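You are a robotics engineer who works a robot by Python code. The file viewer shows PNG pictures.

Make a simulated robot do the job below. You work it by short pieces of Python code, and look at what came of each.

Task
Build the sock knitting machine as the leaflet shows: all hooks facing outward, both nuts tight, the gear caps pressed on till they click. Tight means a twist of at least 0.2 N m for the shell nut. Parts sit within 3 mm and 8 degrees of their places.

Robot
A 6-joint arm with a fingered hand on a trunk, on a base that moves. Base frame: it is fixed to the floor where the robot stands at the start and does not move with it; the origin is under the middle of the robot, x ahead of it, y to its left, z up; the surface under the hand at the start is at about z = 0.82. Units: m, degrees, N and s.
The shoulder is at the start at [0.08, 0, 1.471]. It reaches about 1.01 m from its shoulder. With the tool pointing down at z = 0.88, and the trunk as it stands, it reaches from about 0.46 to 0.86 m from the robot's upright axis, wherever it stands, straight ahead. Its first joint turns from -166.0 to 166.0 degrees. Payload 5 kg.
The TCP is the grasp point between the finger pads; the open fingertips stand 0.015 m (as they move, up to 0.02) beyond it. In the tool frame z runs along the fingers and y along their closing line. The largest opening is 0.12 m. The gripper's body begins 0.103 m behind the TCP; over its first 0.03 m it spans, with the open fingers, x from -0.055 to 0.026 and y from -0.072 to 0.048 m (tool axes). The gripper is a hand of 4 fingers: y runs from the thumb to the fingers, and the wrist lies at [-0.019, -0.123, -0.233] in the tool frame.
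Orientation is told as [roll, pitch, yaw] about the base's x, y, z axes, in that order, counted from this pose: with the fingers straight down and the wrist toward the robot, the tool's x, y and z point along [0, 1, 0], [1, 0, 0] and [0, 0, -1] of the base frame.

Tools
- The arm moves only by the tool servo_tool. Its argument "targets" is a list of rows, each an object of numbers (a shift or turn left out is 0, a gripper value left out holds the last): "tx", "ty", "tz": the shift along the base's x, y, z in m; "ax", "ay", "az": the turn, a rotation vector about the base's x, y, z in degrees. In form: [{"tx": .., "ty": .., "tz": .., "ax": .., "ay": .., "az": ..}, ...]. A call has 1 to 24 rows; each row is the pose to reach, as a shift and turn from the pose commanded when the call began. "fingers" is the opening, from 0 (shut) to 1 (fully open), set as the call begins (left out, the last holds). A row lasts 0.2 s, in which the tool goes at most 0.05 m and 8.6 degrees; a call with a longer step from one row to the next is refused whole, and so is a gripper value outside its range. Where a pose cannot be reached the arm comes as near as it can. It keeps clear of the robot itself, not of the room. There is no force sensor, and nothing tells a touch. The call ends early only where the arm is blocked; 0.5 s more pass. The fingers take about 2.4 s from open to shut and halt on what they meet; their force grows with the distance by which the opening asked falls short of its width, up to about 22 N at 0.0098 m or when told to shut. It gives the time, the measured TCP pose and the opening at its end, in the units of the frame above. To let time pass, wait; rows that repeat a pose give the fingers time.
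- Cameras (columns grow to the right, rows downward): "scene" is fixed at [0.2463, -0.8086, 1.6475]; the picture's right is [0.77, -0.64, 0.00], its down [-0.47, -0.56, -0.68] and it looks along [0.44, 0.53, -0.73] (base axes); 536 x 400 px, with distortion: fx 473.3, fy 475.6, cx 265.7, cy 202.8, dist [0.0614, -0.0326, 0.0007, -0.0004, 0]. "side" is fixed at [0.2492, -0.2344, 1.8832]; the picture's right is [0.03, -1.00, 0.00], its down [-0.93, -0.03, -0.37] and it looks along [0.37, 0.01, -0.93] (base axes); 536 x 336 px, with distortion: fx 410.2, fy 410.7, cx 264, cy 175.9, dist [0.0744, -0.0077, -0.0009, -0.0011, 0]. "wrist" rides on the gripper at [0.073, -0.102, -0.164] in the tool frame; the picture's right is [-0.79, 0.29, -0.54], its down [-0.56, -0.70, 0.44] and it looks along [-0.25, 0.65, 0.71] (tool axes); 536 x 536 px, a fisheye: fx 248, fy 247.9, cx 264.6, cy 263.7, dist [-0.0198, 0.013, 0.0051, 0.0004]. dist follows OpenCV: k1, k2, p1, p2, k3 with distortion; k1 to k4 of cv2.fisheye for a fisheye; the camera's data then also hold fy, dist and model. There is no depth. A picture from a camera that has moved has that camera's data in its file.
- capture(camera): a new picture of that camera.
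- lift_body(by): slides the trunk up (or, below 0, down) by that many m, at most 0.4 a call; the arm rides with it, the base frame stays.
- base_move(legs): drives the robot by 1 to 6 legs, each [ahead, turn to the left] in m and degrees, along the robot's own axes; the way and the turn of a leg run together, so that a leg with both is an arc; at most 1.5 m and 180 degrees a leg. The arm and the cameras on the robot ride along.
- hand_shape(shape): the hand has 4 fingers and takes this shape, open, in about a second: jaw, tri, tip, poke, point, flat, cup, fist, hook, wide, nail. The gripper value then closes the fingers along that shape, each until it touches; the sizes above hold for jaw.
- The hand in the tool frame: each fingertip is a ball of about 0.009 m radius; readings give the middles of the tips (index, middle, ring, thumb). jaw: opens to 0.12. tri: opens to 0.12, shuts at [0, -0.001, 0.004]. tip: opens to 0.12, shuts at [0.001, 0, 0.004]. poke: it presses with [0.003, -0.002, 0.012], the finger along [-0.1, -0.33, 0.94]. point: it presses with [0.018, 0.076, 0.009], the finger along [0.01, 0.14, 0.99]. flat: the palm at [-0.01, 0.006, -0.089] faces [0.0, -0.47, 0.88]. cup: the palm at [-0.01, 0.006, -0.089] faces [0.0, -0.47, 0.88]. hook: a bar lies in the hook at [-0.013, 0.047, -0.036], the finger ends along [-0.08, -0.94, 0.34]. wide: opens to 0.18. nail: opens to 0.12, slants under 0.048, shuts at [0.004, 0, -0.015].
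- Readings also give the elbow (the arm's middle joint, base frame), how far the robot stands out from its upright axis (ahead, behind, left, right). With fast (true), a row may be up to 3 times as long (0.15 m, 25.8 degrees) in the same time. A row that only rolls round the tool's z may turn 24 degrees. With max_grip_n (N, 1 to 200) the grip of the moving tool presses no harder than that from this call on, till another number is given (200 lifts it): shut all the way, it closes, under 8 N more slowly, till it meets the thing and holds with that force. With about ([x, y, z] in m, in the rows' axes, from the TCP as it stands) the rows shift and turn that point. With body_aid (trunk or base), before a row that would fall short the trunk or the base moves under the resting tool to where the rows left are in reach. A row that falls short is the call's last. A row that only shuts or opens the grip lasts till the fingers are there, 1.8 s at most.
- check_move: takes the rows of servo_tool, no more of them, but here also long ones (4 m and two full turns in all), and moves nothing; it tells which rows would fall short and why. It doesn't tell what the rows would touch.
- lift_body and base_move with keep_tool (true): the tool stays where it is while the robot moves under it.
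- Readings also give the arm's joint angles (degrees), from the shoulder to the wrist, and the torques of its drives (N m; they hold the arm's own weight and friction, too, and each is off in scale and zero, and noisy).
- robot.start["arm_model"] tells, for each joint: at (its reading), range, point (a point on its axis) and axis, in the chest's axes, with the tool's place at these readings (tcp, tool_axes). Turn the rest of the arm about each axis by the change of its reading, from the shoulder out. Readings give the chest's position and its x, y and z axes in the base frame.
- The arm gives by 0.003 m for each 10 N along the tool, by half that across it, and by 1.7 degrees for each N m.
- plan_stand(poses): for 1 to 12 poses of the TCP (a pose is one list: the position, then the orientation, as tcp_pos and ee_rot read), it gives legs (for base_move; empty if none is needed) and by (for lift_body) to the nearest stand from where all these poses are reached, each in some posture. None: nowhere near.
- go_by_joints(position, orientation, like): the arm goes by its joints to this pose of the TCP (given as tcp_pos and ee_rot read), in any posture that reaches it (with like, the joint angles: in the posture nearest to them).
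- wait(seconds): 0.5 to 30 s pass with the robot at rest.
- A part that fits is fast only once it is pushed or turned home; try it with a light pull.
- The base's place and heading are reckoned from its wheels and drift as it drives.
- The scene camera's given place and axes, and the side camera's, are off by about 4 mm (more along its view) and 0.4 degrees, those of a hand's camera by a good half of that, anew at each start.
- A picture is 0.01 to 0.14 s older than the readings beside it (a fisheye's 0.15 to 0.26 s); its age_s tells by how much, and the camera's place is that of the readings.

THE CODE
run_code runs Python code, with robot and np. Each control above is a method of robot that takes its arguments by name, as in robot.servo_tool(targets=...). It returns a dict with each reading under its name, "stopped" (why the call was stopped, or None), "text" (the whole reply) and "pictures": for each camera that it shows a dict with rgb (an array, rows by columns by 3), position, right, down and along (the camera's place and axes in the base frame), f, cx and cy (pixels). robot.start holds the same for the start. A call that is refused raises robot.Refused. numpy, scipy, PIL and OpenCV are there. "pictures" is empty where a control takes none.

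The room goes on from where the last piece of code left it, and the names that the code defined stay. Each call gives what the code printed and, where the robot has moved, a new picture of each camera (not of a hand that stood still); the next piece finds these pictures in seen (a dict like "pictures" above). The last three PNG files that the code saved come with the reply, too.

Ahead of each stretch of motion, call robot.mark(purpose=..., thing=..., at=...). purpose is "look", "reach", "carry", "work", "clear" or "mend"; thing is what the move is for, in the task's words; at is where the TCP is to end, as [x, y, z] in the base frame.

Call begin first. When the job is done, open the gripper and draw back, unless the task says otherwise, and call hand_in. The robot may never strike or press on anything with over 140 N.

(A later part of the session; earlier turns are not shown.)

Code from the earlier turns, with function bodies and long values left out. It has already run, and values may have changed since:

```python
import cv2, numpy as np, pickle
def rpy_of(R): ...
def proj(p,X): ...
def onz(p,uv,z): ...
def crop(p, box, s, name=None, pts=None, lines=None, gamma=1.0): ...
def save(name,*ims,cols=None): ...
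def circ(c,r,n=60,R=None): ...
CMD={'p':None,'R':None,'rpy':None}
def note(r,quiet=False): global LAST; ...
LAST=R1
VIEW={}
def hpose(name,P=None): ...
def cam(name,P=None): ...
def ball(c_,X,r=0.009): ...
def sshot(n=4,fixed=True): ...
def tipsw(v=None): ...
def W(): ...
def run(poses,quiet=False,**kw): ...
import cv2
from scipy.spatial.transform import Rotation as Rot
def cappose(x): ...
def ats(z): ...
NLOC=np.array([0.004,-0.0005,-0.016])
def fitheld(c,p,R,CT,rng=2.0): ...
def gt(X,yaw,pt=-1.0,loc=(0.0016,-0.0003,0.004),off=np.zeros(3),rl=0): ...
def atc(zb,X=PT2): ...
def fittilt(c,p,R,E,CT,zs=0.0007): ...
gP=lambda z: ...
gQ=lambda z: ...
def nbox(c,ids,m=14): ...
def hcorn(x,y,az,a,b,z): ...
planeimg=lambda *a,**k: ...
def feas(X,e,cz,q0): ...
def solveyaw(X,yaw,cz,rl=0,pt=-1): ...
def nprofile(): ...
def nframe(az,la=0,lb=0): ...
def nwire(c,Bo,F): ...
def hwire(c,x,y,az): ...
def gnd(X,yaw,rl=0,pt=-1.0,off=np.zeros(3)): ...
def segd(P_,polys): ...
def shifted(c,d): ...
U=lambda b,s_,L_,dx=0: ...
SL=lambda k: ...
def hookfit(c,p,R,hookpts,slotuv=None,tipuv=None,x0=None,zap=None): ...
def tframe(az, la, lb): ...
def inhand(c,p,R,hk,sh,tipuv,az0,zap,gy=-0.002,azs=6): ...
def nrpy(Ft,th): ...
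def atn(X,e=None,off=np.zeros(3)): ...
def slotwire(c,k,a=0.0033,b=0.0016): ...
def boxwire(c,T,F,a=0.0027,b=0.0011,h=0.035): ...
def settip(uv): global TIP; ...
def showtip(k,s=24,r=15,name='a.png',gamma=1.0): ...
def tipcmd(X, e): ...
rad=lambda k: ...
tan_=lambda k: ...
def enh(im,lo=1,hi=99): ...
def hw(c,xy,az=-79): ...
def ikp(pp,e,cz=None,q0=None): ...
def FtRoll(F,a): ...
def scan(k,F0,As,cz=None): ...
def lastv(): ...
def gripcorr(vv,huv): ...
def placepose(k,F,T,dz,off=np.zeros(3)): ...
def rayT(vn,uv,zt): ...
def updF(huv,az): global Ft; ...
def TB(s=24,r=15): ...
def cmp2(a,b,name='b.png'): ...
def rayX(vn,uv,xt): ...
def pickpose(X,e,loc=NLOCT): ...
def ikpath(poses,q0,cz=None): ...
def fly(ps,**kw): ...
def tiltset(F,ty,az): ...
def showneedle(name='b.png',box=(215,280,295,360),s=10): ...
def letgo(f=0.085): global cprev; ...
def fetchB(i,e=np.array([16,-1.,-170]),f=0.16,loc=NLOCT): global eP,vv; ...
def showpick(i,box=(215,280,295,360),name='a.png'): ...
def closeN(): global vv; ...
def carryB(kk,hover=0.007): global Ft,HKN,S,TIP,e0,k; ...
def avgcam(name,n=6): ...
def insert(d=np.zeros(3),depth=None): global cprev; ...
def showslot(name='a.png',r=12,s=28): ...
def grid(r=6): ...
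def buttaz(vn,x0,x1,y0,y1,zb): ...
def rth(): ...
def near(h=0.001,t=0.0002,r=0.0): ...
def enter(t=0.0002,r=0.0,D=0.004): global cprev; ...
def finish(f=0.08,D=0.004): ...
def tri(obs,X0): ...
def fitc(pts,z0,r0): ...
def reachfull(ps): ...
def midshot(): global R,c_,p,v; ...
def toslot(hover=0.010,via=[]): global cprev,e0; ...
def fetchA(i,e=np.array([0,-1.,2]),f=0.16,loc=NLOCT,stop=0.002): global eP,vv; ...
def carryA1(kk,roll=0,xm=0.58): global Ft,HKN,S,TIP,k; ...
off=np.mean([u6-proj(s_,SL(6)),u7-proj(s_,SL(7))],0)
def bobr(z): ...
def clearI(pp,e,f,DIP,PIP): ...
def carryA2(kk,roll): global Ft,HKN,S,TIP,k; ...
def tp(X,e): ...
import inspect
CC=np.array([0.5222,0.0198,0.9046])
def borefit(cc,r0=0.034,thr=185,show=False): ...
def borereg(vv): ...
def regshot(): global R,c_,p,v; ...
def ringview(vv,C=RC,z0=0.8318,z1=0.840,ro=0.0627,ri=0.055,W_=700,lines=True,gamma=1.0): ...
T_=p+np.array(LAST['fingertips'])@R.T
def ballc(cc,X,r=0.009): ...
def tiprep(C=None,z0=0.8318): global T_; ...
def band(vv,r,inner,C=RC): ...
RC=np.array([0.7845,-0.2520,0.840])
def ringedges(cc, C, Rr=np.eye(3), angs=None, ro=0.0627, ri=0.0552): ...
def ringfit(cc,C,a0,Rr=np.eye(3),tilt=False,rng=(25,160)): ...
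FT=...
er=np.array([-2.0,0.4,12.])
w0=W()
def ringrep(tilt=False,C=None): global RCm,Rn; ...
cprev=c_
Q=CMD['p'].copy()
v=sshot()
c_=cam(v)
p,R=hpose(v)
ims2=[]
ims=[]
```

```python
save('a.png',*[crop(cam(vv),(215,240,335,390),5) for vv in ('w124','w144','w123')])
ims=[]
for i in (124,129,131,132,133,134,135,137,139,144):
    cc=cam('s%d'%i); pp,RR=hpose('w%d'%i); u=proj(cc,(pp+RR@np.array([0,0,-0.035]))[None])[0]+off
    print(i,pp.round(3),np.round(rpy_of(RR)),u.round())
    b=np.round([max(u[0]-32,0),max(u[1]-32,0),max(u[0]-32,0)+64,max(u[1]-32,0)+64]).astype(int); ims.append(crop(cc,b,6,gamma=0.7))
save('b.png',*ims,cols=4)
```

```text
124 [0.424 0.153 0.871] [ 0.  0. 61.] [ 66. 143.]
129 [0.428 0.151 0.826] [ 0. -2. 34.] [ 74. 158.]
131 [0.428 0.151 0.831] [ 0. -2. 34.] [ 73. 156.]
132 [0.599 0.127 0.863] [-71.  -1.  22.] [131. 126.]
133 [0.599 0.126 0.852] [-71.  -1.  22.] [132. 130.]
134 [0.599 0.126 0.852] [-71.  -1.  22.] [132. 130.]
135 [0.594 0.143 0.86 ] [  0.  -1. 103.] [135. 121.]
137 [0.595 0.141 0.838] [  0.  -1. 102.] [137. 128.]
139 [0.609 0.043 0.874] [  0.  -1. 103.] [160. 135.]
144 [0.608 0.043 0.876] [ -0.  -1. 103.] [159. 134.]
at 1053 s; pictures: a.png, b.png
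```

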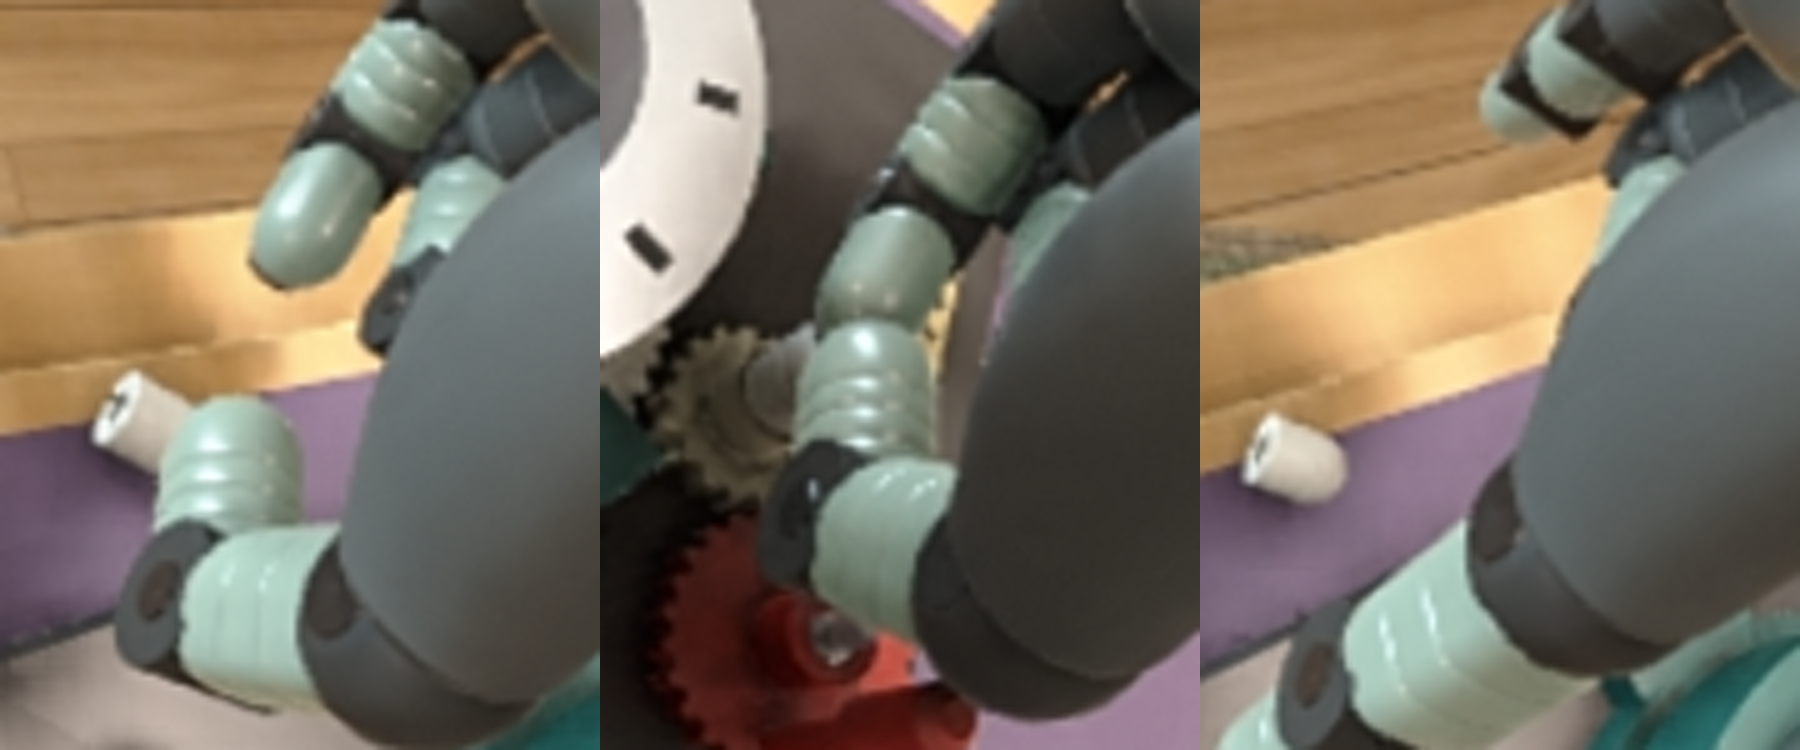

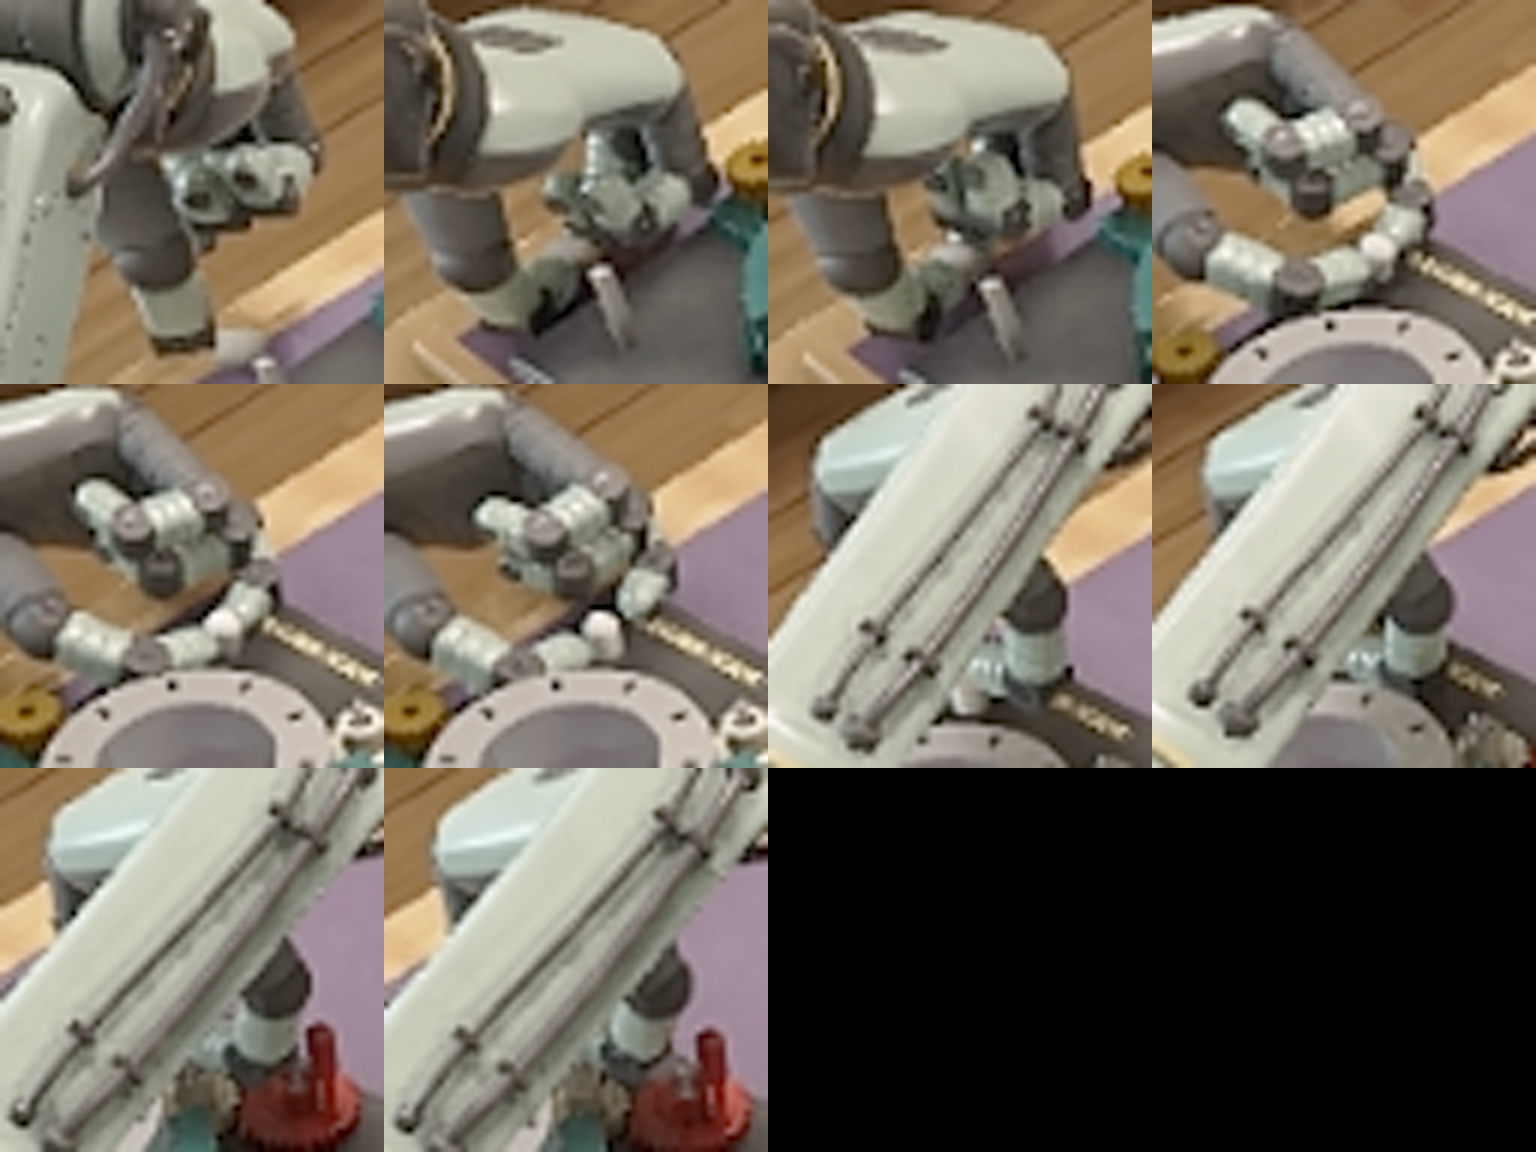

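```python
RC=np.array([0.7846,-0.2523,0.840])
def pinch(C,yaw,z,pt=0.0,r=0.059,rl=0.0):
    e=np.array([rl,pt,yaw]); a=np.radians(yaw)
    return pickpose(np.r_[C[0]+r*np.cos(a),C[1]+r*np.sin(a),z],e,loc=NLOC)
for cz in (1.551,1.50,1.45,1.40):
    print(cz)
    for g in (pinch(RC,-28,0.8428),pinch(RC,50,0.8428),pinch(RC,86,0.8428),pinch(CC,-22,1.0),pinch(CC,50,1.0),pinch(CC,86,1.0)):
        q,e=ikp(g[0],g[1],cz,None); print('  ',g[0].round(3),g[1],q.round(0),round(e,4))
print([ (j['range']) for j in robot.start['arm_model']['joints']] if 'joints' in robot.start['arm_model'] else robot.start['arm_model'].keys())
save('a.png',planeimg(c_,(0.70,0.92),(-0.36,-0.14),0.8318) if False else crop(c_,(100,100,400,400),3))
for uv in ((130,157),(230,240),(345,329),(375,353)): print(onz(c_,np.array(uv,float),0.8318))
```

```text
1.551
   [ 0.835 -0.284  0.827] [  0.   0. -28.] [ 17.  50.   0.   2. -28. -20.  45.] 0.0388
   [ 0.826 -0.209  0.827] [ 0.  0. 50.] [ 23.  52.   0.   2.  39. -42. -84.] 0.0751
   [ 0.793 -0.193  0.827] [ 0.  0. 86.] [  23.   54.    0.    2.   35.  -65. -113.] 0.1043
   [ 0.576 -0.006  0.984] [  0.   0. -22.] [-20.   4.   0. 104. -29. -85.  51.] 0.0
   [0.564 0.063 0.984] [ 0.  0. 50.] [ -9.   6.   0. 102.  17. -75. -28.] 0.0
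   [0.53  0.079 0.984] [ 0.  0. 86.] [ -7.  11.   0.  95.  34. -90. -62.] 0.0
1.5
   [ 0.835 -0.284  0.827] [  0.   0. -28.] [ 17.  45.   0.  21. -26. -33.  41.] 0.0
   [ 0.826 -0.209  0.827] [ 0.  0. 50.] [ 23.  55.   0.   2.  41. -45. -85.] 0.0441
   [ 0.793 -0.193  0.827] [ 0.  0. 86.] [  23.   57.    0.    2.   36.  -68. -112.] 0.0764
   [ 0.576 -0.006  0.984] [  0.   0. -22.] [-20.   6.   0. 110. -29. -93.  47.] 0.0
   [0.564 0.063 0.984] [ 0.  0. 50.] [ -9.   8.   0. 109.  17. -83. -26.] 0.0
   [0.53  0.079 0.984] [ 0.  0. 86.] [ -7.  13.   0. 102.  34. -97. -57.] 0.0
1.45
   [ 0.835 -0.284  0.827] [  0.   0. -28.] [ 17.  37.   0.  45. -19. -49.  32.] 0.0
   [ 0.826 -0.209  0.827] [ 0.  0. 50.] [ 23.  58.   0.   2.  42. -49. -85.] 0.0167
   [ 0.793 -0.193  0.827] [ 0.  0. 86.] [  23.   60.    0.    2.   37.  -70. -111.] 0.0514
   [ 0.576 -0.006  0.984] [  0.   0. -22.] [ -20.    9.    0.  116.  -30. -100.   43.] 0.0
   [0.564 0.063 0.984] [ 0.  0. 50.] [ -9.  10.   0. 114.  17. -91. -23.] 0.0
   [0.53  0.079 0.984] [ 0.  0. 86.] [  -7.   15.    0.  107.   35. -103.  -53.] 0.0
1.4
   [ 0.835 -0.284  0.827] [  0.   0. -28.] [ 17.  35.   0.  57. -16. -58.  28.] 0.0
   [ 0.826 -0.209  0.827] [ 0.  0. 50.] [ 23.  49.   0.  30.  36. -64. -72.] 0.0
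   [ 0.793 -0.193  0.827] [ 0.  0. 86.] [  23.   63.    0.    2.   37.  -73. -109.] 0.0287
   [ 0.576 -0.006  0.984] [  0.   0. -22.] [ -20.   13.    0.  120.  -31. -107.   38.] 0.0
   [0.564 0.063 0.984] [ 0.  0. 50.] [ -9.  14.   0. 118.  17. -99. -21.] 0.0
   [0.53  0.079 0.984] [ 0.  0. 86.] [  -7.   19.    0.  111.   36. -109.  -48.] 0.0
dict_keys(['at', 'range', 'point', 'axis', 'slides', 'tcp', 'tool_axes'])
[ 0.8201 -0.0458  0.8318]
[ 0.8398 -0.1874  0.8318]
[ 0.8718 -0.3663  0.8318]
[ 0.8836 -0.4404  0.8318]
at 1053 s; pictures: a.png
```

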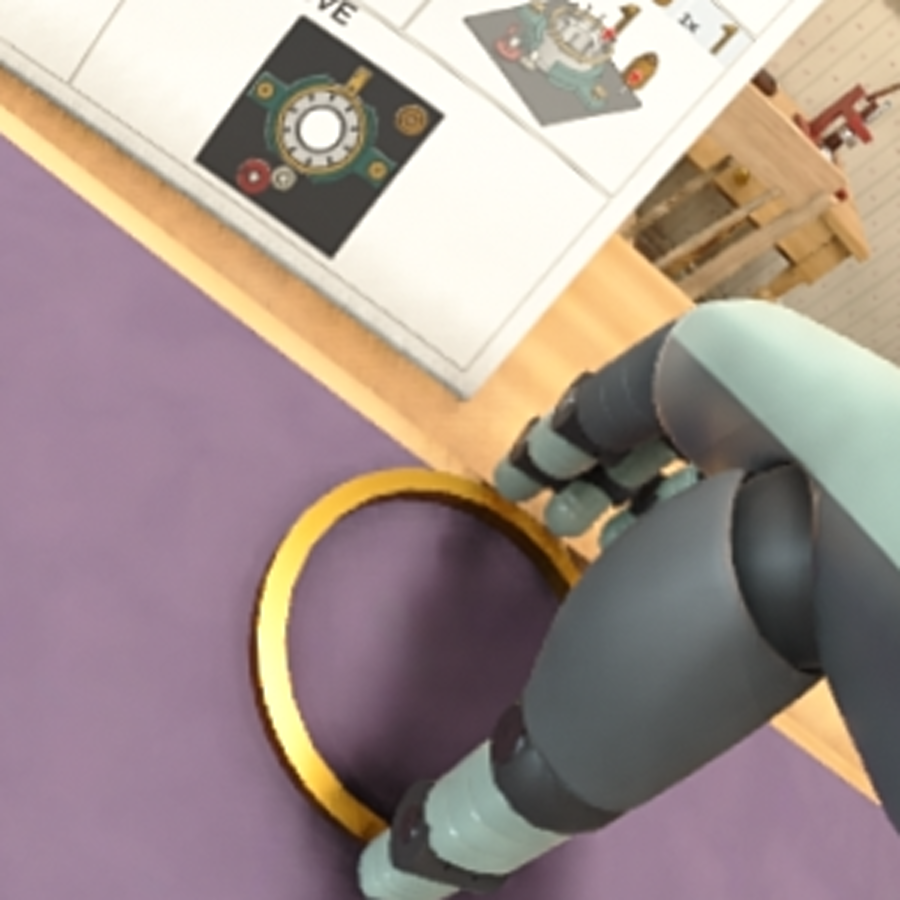

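```python
g=pinch(RC,-28,0.8428)
robot.mark(purpose='mend',thing='ring',at=g[0].round(3).tolist())
P0=CMD['p'].copy()
run([(P0+[0,0,0.010],np.array([-1.5,0.3,10.])),(P0+[0.004,-0.003,0.021],np.array([-1,0.2,4.])),(P0+[0.012,-0.008,0.030],np.array([0,0,-3.]))])
r=robot.lift_body(by=-0.11,keep_tool=True); note(r); print(r['stopped'])
r=robot.hand_shape(shape='nail'); note(r); print(r['fingertips'],CMD['p'])
```

```text
t 1054.1 stop None tcp [0.7961, -0.2594, 0.8858] [0.0, -0.1, -3.2] err mm [-0.3 -1.  -2.4] w 0.1123 q [20.4, 29.4, 0.0, 50.8, 3.9, -43.1, -6.3] tq [-0.39, 27.2, -0.38, 10.5, 0.22, 1.3, 0.07] chest z 1.5515
  TEXT: ["joints allow a turn about the tool's z of: [60.0, -40.0]"]
t 1056.3 stop None tcp [0.7966, -0.2578, 0.8862] [0.0, -0.1, -3.2] err mm [ 0.2  0.6 -2. ] w 0.1123 q [20.4, 27.2, 0.0, 73.3, 3.0, -63.4, -4.9] tq [0.25, 26.48, -0.31, 10.76, 0.25, 1.25, 0.03] chest z 1.4406
None
t 1057.2 stop None tcp [0.7965, -0.2578, 0.8859] [0.0, -0.1, -3.2] err mm [ 0.1  0.6 -2.3] w 0.1108 q [20.4, 27.2, 0.0, 73.2, 2.9, -63.3, -4.9] tq [0.44, 26.15, -0.29, 10.57, 0.31, 1.19, -0.01] chest z 1.4407
[[0.0004, 0.0651, 0.0036], [-0.0109, -0.0043, -0.0536], [-0.0326, -0.0079, -0.0612], [0.0001, -0.07, 0.0017]] [ 0.7964 -0.2584  0.8882]
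at 1057 s; pictures: scene, wrist, side
```

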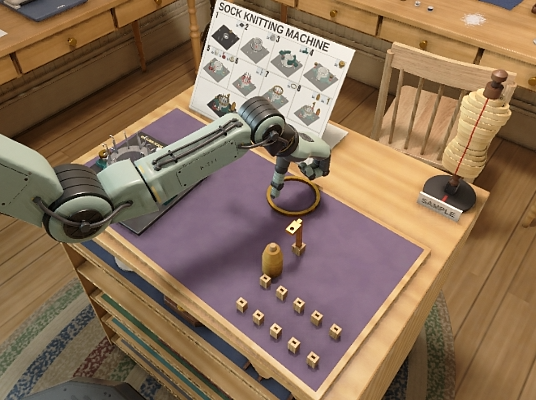

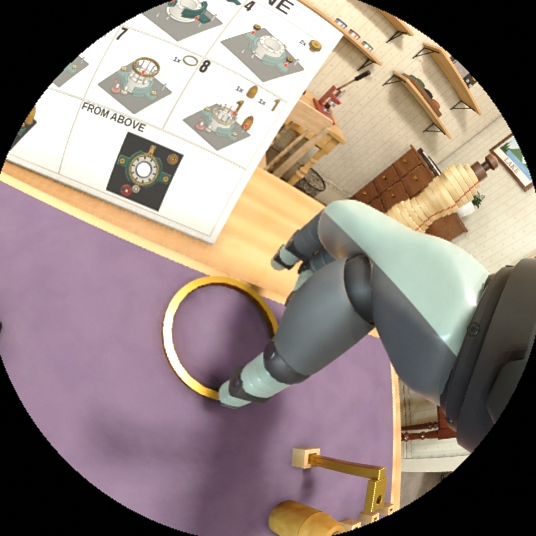

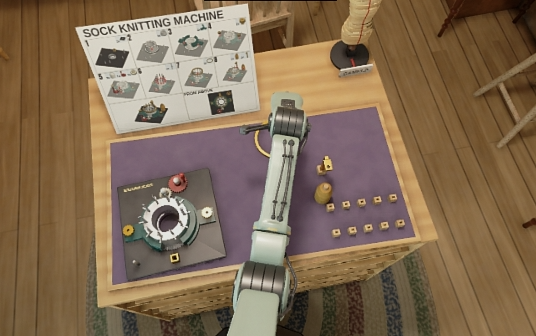

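```python
er=np.array([0,-0.5,-28.]); g=pinch(RC,-28,0.8428,pt=-0.5); Q=g[0]-np.array([0,0.0004,-0.002])
P0=CMD['p'].copy(); ea=CMD['rpy'].copy(); ps=[]
for i in range(1,12):
    s=min(1,i/9); s=s*s*(3-2*s); z=np.interp(i,[0,8,9,10,11],[P0[2],0.868,0.863,0.855,Q[2]+0.016])
    ps.append((np.r_[(P0+(Q-P0)*s)[:2],z],ea+(er-ea)*s))
print(reachfull(ps)); run(ps,fingers=0.17,max_grip_n=12)
v=sshot(); c_=cam(v); p,R=hpose(v); print(LAST['fingertips'],LAST['grip_width']); w0=W()
C,_,n,s=ringfit(c_,RC,-28,rng=(10,200)); print(C,n,s); tiprep(C)
save('a.png',ringview(v,C=C,lines=False),ringview(v,C=C)); save('b.png',crop(c_,(215,240,335,390),7,lines=[ballc(c_,T_[0],0.008),ballc(c_,T_[3],0.01)]))
```

```text
every row is in reach
fingertips at the last pose, as now bent (base frame): [[0.893, -0.315, 0.84], [0.825, -0.292, 0.898], [0.812, -0.309, 0.908], [0.773, -0.251, 0.84]]
t 1062.0 stop None tcp [0.8336, -0.2823, 0.8441] [-0.2, -0.4, -27.8] err mm [-1.8  1.9 -0.7] w 0.0218 q [17.1, 34.8, 0.0, 52.7, -17.6, -53.7, 29.4] tq [-0.07, 28.5, -0.04, 11.09, -0.22, 0.97, 0.06] chest z 1.4407
  TEXT: ["joints allow a turn about the tool's z of: [40.0, -60.0]"]
w256 hand-tcp mm [ 1.3 -1.6 -0.7] rot [ -0.25  -0.41 -27.76] [ -0.2  -0.4 -27.8]
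[[0.0041, 0.019, -0.0145], [-0.0119, -0.0049, -0.0549], [-0.0332, -0.0082, -0.0647], [0.0027, -0.02, -0.0158]] 0.02
[ 0.7845 -0.2513  0.8398] 123 0.0001903920401166456
[[68.2, -36.6, 26.3], [39.4, -39.3, 66.6], [26.5, -56.6, 76.4], [33.0, -19.7, 27.3]] [77.4 55.7 62.5 38.4]
at 1062 s; pictures: scene, wrist, side, a.png, b.png
```

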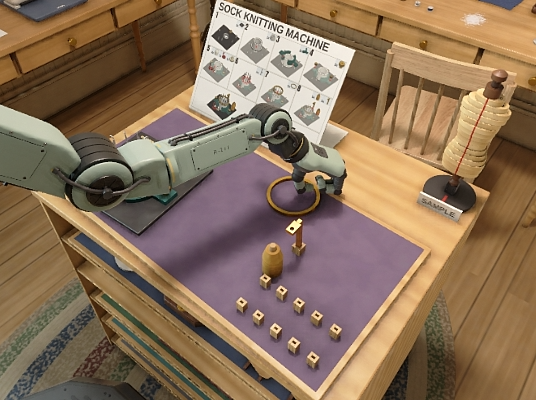

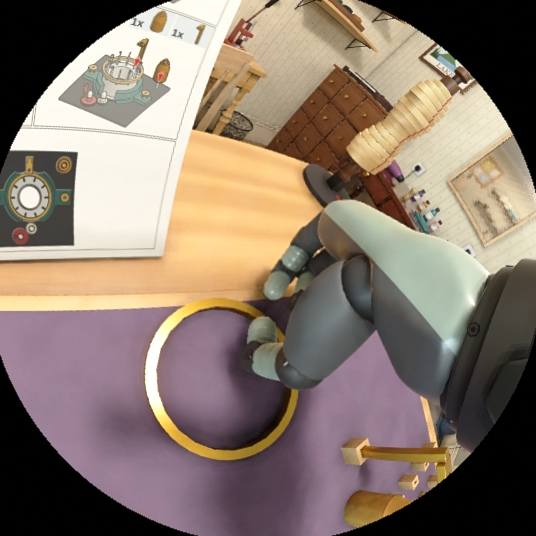

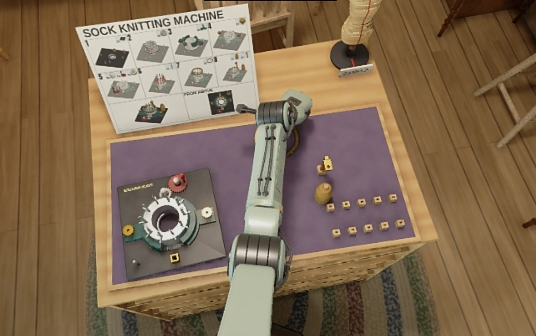

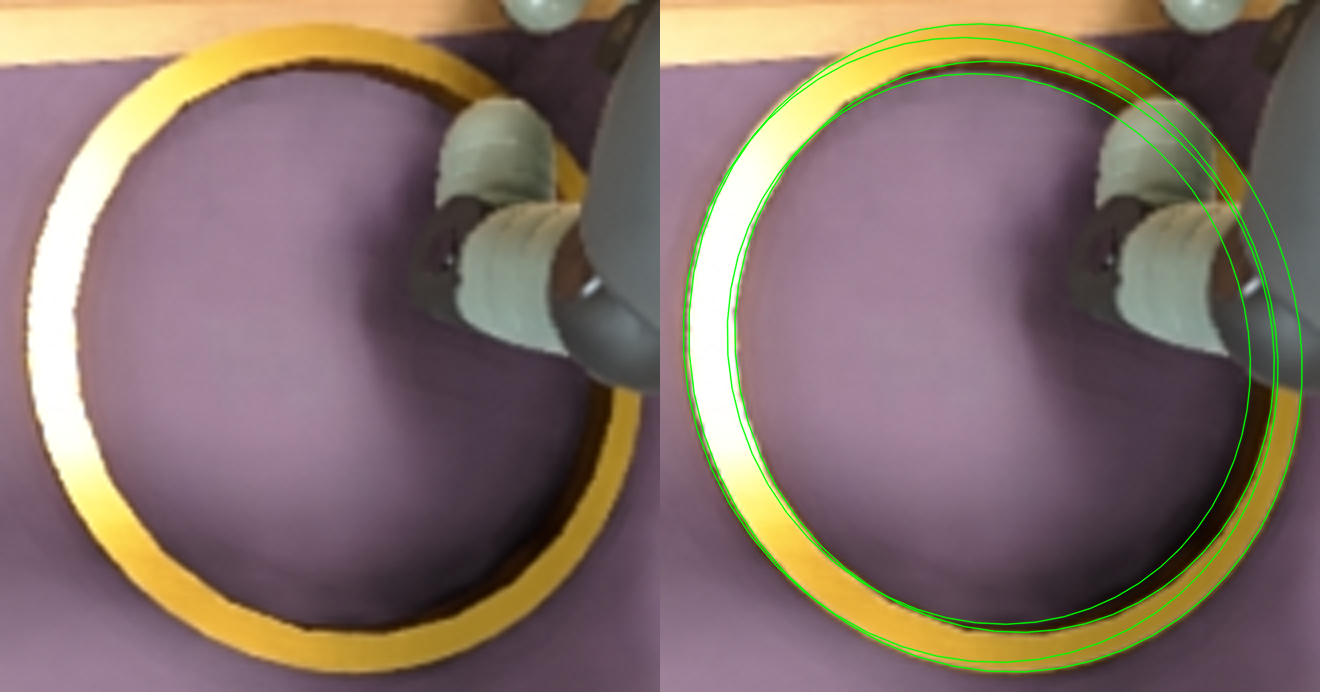

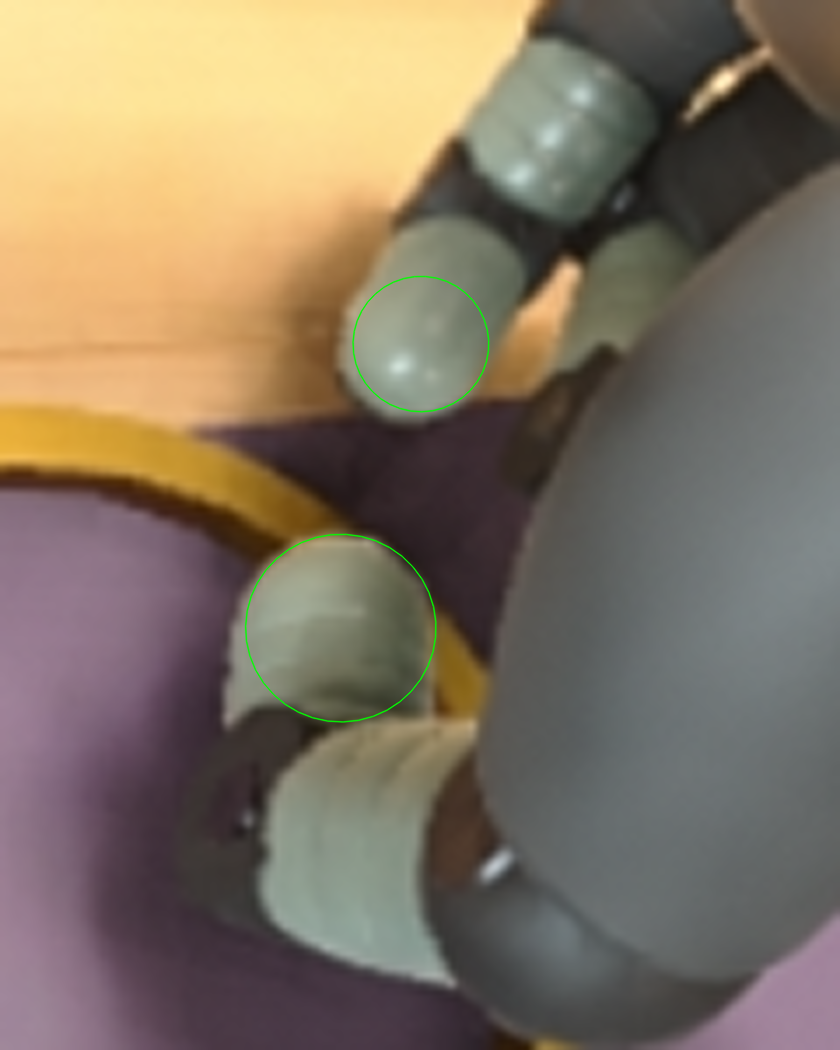

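```python
Q=CMD['p']+np.r_[0.0006*np.array([0.88,-0.47])+0.0015*np.array([0.47,0.88]),-0.0165]
run([(Q+[0,0,0.008],er),(Q+[0,0,0.003],er),(Q,er)])
v=sshot(); c_=cam(v); p,R=hpose(v); print(LAST['fingertips'],LAST['grip_width'],'dW',W()-w0)
C,_,n,s=ringfit(c_,RC,-28,rng=(10,260)); print(C,n,s); tiprep(C,C[2]-0.008)
save('b.png',crop(c_,(215,240,335,390),7,lines=[ballc(c_,T_[0],0.008),ballc(c_,T_[3],0.01)]))
```

```text
t 1063.3 stop None tcp [0.837, -0.2825, 0.8273] [-0.2, -0.5, -27.8] err mm [ 0.4  0.7 -1. ] w 0.0199 q [17.1, 36.0, 0.0, 47.7, -18.6, -50.1, 31.0] tq [-0.12, 28.47, -0.24, 10.87, -0.21, 1.03, 0.07] chest z 1.4407
  TEXT: ["joints allow a turn about the tool's z of: [30.0, -50.0]"]
w257 hand-tcp mm [ 0.5 -0.1  0.4] rot [ -0.28  -0.4  -27.78] [ -0.2  -0.4 -27.8]
[[0.0035, 0.0191, -0.0152], [-0.0119, -0.0044, -0.0557], [-0.0332, -0.0082, -0.0647], [0.0027, -0.02, -0.0158]] 0.0215 dW [ 1.73 -0.48 -2.07 -0.03]
[ 0.7853 -0.2515  0.8396] 187 0.0001481046348286619
[[70.0, -36.6, 10.5], [41.9, -39.0, 50.9], [28.5, -56.0, 60.0], [35.0, -19.1, 10.9]] [79.  57.2 62.8 39.9]
at 1064 s; pictures: scene, wrist, side, b.png
```

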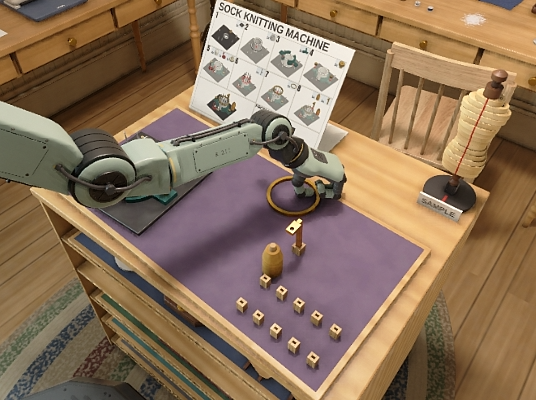

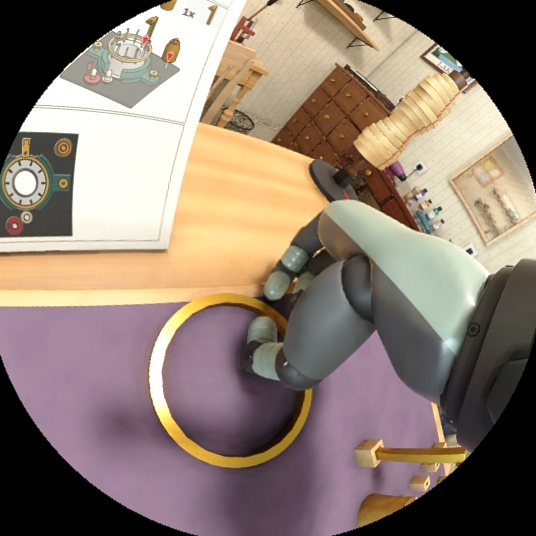

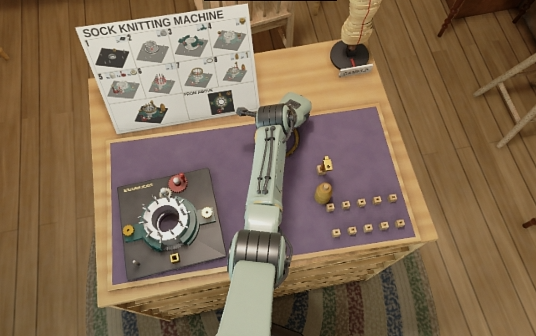

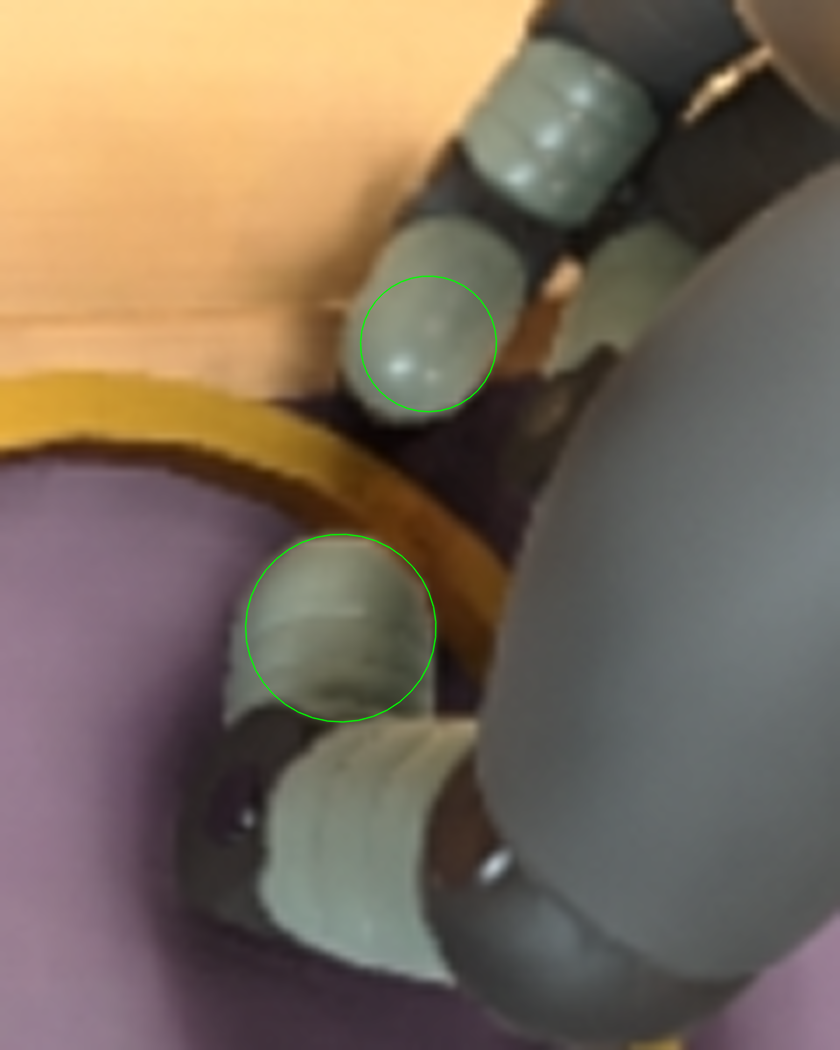

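```python
w1=W()
run([(CMD['p'],er)],fingers=0,max_grip_n=9)
v=sshot(); c_=cam(v); p,R=hpose(v); print(LAST['fingertips'],LAST['grip_width'],'dW',W()-w1)
C,Rn,n,s=ringfit(c_,RC,-28,rng=(10,260),tilt=True); print(C,np.degrees(Rot.from_matrix(Rn).as_rotvec()).round(1),n,s); tiprep(C,C[2]-0.008)
save('b.png',crop(c_,(215,240,335,390),7,lines=[ballc(c_,T_[0],0.008),ballc(c_,T_[3],0.01)]))
```

```text
t 1065.5 stop None tcp [0.8365, -0.2836, 0.8268] [-0.2, -0.6, -28.3] err mm [-0.1 -0.4 -1.5] w 0.0015 q [17.0, 36.1, 0.0, 47.5, -19.0, -50.1, 31.8] tq [0.01, 28.96, -0.04, 11.08, -0.2, 1.06, 0.08] chest z 1.4406
  TEXT: ["joints allow a turn about the tool's z of: [30.0, -50.0]"]
w258 hand-tcp mm [-0.3  0.2 -0.8] rot [ -0.28  -0.51 -28.22] [ -0.2  -0.7 -28.2]
[[0.0052, 0.0081, -0.0151], [-0.0111, -0.0039, -0.068], [-0.0329, -0.0072, -0.0758], [0.0025, -0.0119, -0.0174]] 0.0015 dW [-1.2   0.66  2.34  0.03]
[ 0.7848 -0.2524  0.8397] [-0.1  0.1 -0. ] 189 0.00014799089500423029
[[61.3, -30.2, 10.1], [42.6, -38.5, 62.9], [29.3, -56.1, 70.8], [42.3, -23.1, 12.2]] [68.3 57.4 63.3 48.3]
at 1066 s; pictures: scene, wrist, side, b.png
```

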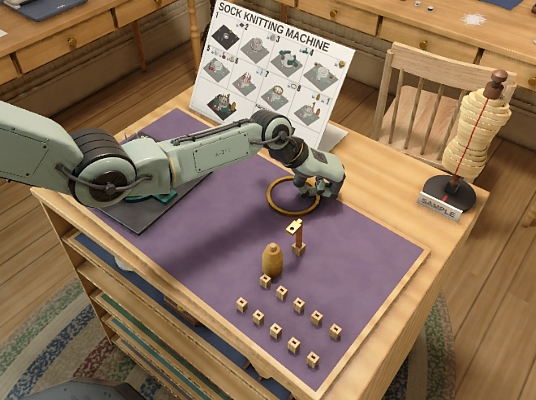

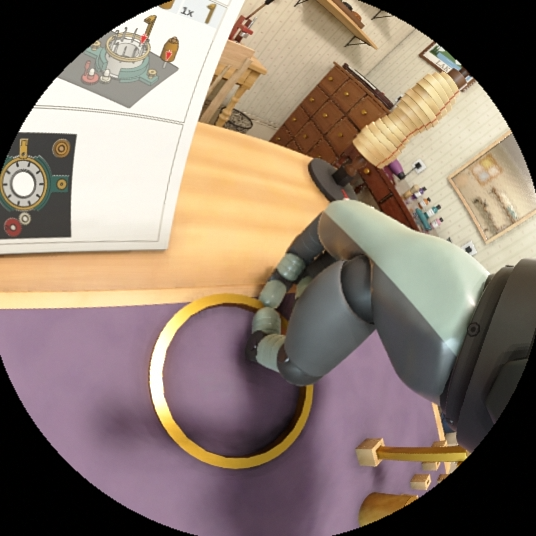

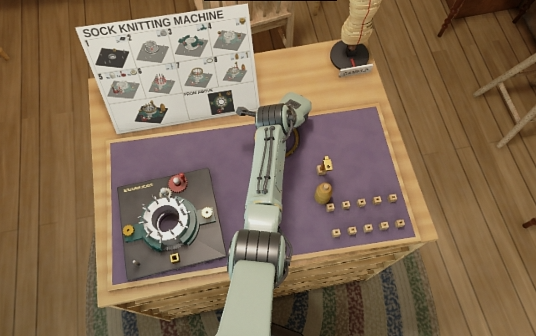

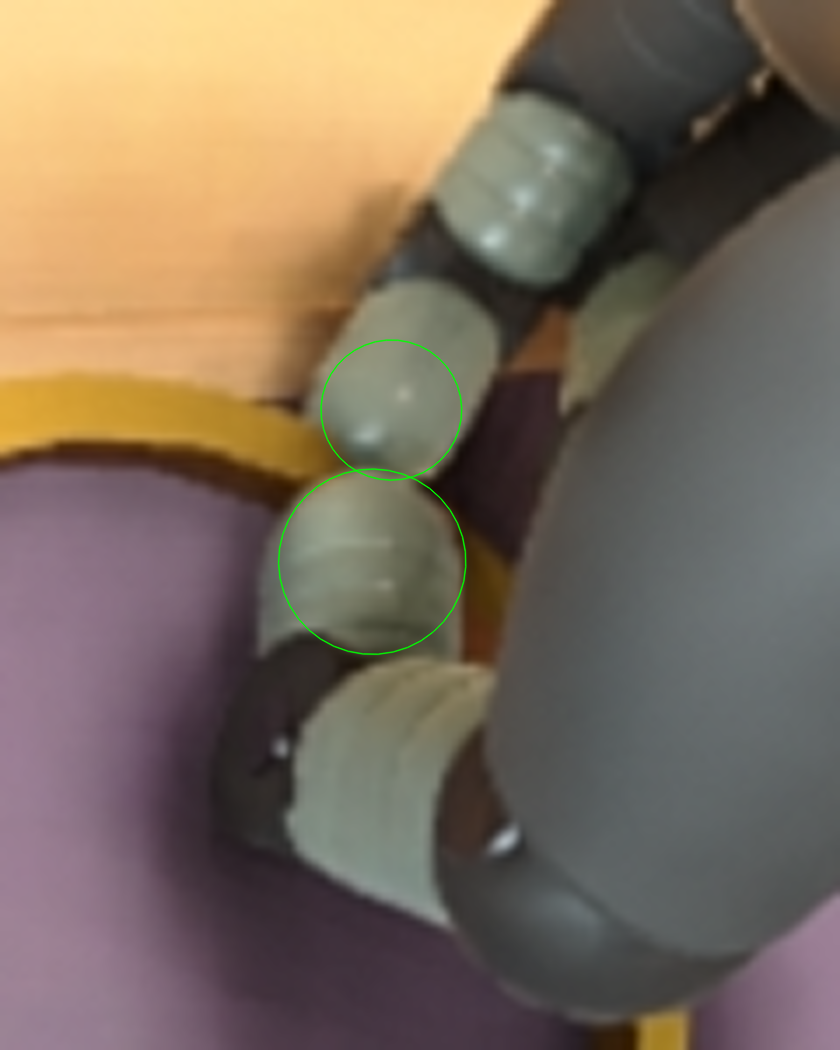

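```python
robot.mark(purpose='carry',thing='ring',at=[0.576,-0.006,0.915])
cprev=c_; Q=CMD['p'].copy(); w1=W(); CT_=R.T@(C-p)
run([(Q+[0,0,0.003],er),(Q+[0,0,0.008],er),(Q+[0,0,0.014],er)])
v=sshot(); c_=cam(v); p,R=hpose(v); print(LAST['fingertips'],LAST['grip_width'],'dW',W()-w1)
save('a.png',crop(cprev,(135,260,335,480),4),crop(c_,(135,260,335,480),4))
for C0 in (RC,p+R@CT_):
    try:
        C,Rn,n,s=ringfit(c_,C0,-28,rng=(10,260),tilt=True); print(C,np.degrees(Rot.from_matrix(Rn).as_rotvec()).round(1),n,s)
    except Exception as ex: print(ex)
```

```text
t 1067.1 stop None tcp [0.8354, -0.2826, 0.8408] [-0.2, -0.7, -28.2] err mm [-1.2  0.6 -1.5] w 0.0004 q [17.0, 35.4, 0.0, 51.2, -18.3, -52.9, 30.5] tq [0.0, 29.82, -0.31, 11.95, -0.23, 1.09, 0.05] chest z 1.4406
  TEXT: ["joints allow a turn about the tool's z of: [30.0, -60.0]"]
w259 hand-tcp mm [ 2.  -1.5 -0.1] rot [ -0.23  -0.49 -28.23] [ -0.3  -0.6 -28.3]
[[0.0069, 0.0076, -0.014], [-0.0106, -0.0035, -0.0695], [-0.0331, -0.0048, -0.0782], [0.0022, -0.0123, -0.016]] 0.0 dW [-0.29 -0.22 -0.15 -0.04]
[ 0.7842 -0.2508  0.8447] [-3.3 -3.9 -0.1] 161 0.00015623285670525832
[ 0.7842 -0.2508  0.8448] [-3.4 -4.  -0. ] 163 0.0001559249497610188
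at 1068 s; pictures: scene, wrist, side, a.png
```

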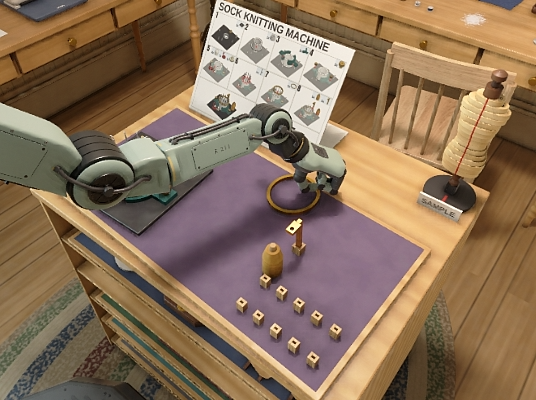

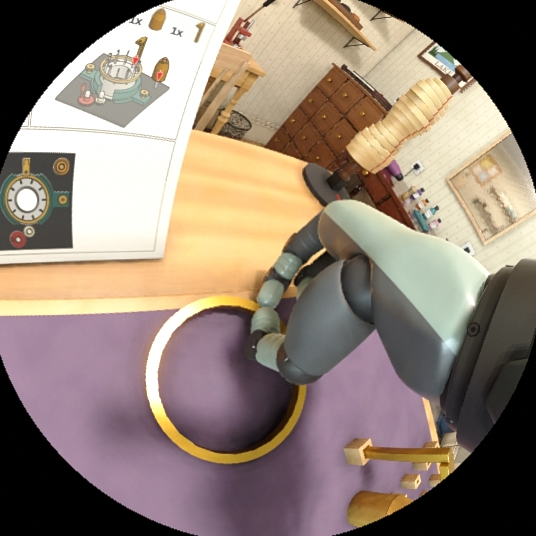

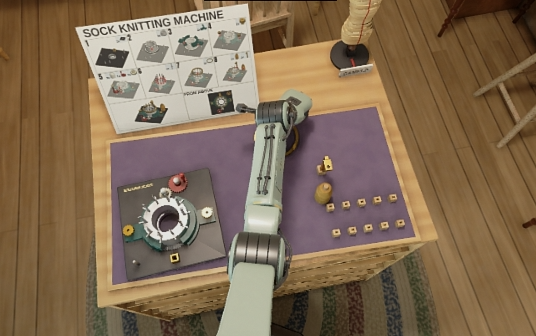

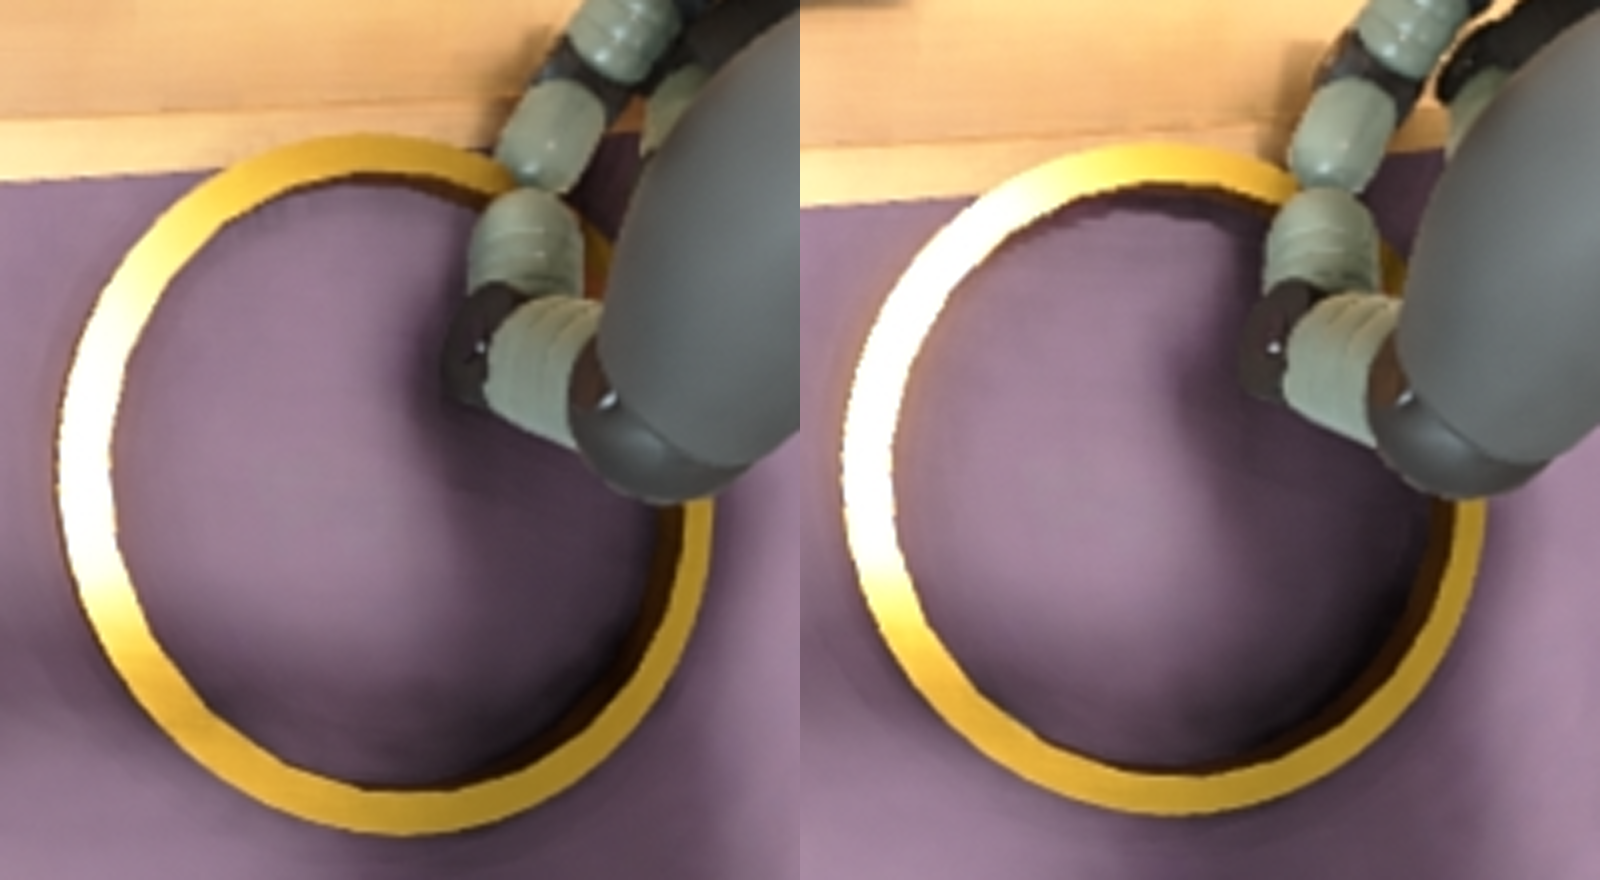

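```python
cprev=c_; Q=CMD['p'].copy(); w1=W()
run([(Q+[0,0,0.006],er),(Q+[0,0,0.012],er)])
v=sshot(); c_=cam(v); p,R=hpose(v); print(LAST['fingertips'],LAST['grip_width'],'dW',W()-w1)
save('a.png',crop(cprev,(135,260,335,480),4),crop(c_,(135,260,335,480),4))
def ringnow(C0,R0_=None,rng=(10,260),show=True):
    global C,Rn
    C,Rn,n,s=ringfit(c_,C0,rpy_of(R)[2],Rr=np.eye(3) if R0_ is None else R0_,rng=rng,tilt=True)
    nz=Rn[:,2]; tl=np.degrees(np.arccos(nz[2])); d=R[:,1]-nz*(R[:,1]@nz); d/=np.linalg.norm(d)
    print('C',C.round(4),'tilt',np.degrees(Rot.from_matrix(Rn).as_rotvec()).round(1),'=%.1f'%tl,'low edge over mat %.1f'%((C[2]-0.008*nz[2]-0.0627*np.sin(np.radians(tl))-0.8318)*1000),n,'res %.2f'%(s*1000),'wall top in tool',(R.T@(C+0.059*d-p)*1000).round(1),'C in tool',(R.T@(C-p)*1000).round(1),'n in tool',(R.T@nz).round(3))
ringnow(C+[0,0,0.006],Rot.from_rotvec(np.radians([-6,-8,0])).as_matrix())
```

```text
t 1068.2 stop None tcp [0.8357, -0.2821, 0.8548] [-0.3, -0.6, -28.3] err mm [-0.9  1.1  0.5] w 0.0 q [17.0, 34.9, 0.0, 54.2, -17.7, -55.3, 29.7] tq [0.46, 28.8, -0.22, 11.3, -0.14, 0.96, -0.02] chest z 1.4406
  TEXT: ["joints allow a turn about the tool's z of: [40.0, -60.0]"]
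w260 hand-tcp mm [ 0.7 -1.4 -1.1] rot [ -0.23  -0.46 -28.26] [ -0.3  -0.6 -28.3]
[[0.0077, 0.0071, -0.0151], [-0.0106, -0.0035, -0.0695], [-0.0331, -0.0048, -0.0782], [0.0022, -0.0123, -0.016]] 0.0 dW [ 0.36 -0.1  -0.47  0.08]
C [ 0.7847 -0.2505  0.8513] tilt [-7.6 -6.6  0.2] =10.0 low edge over mat 0.7 144 res 0.18 wall top in tool [ 4.4 -1.9 -6.5] C in tool [  3.9 -60.2   2.5] n in tool [ 0.057 -0.154 -0.986]
at 1069 s; pictures: scene, wrist, side, a.png
```

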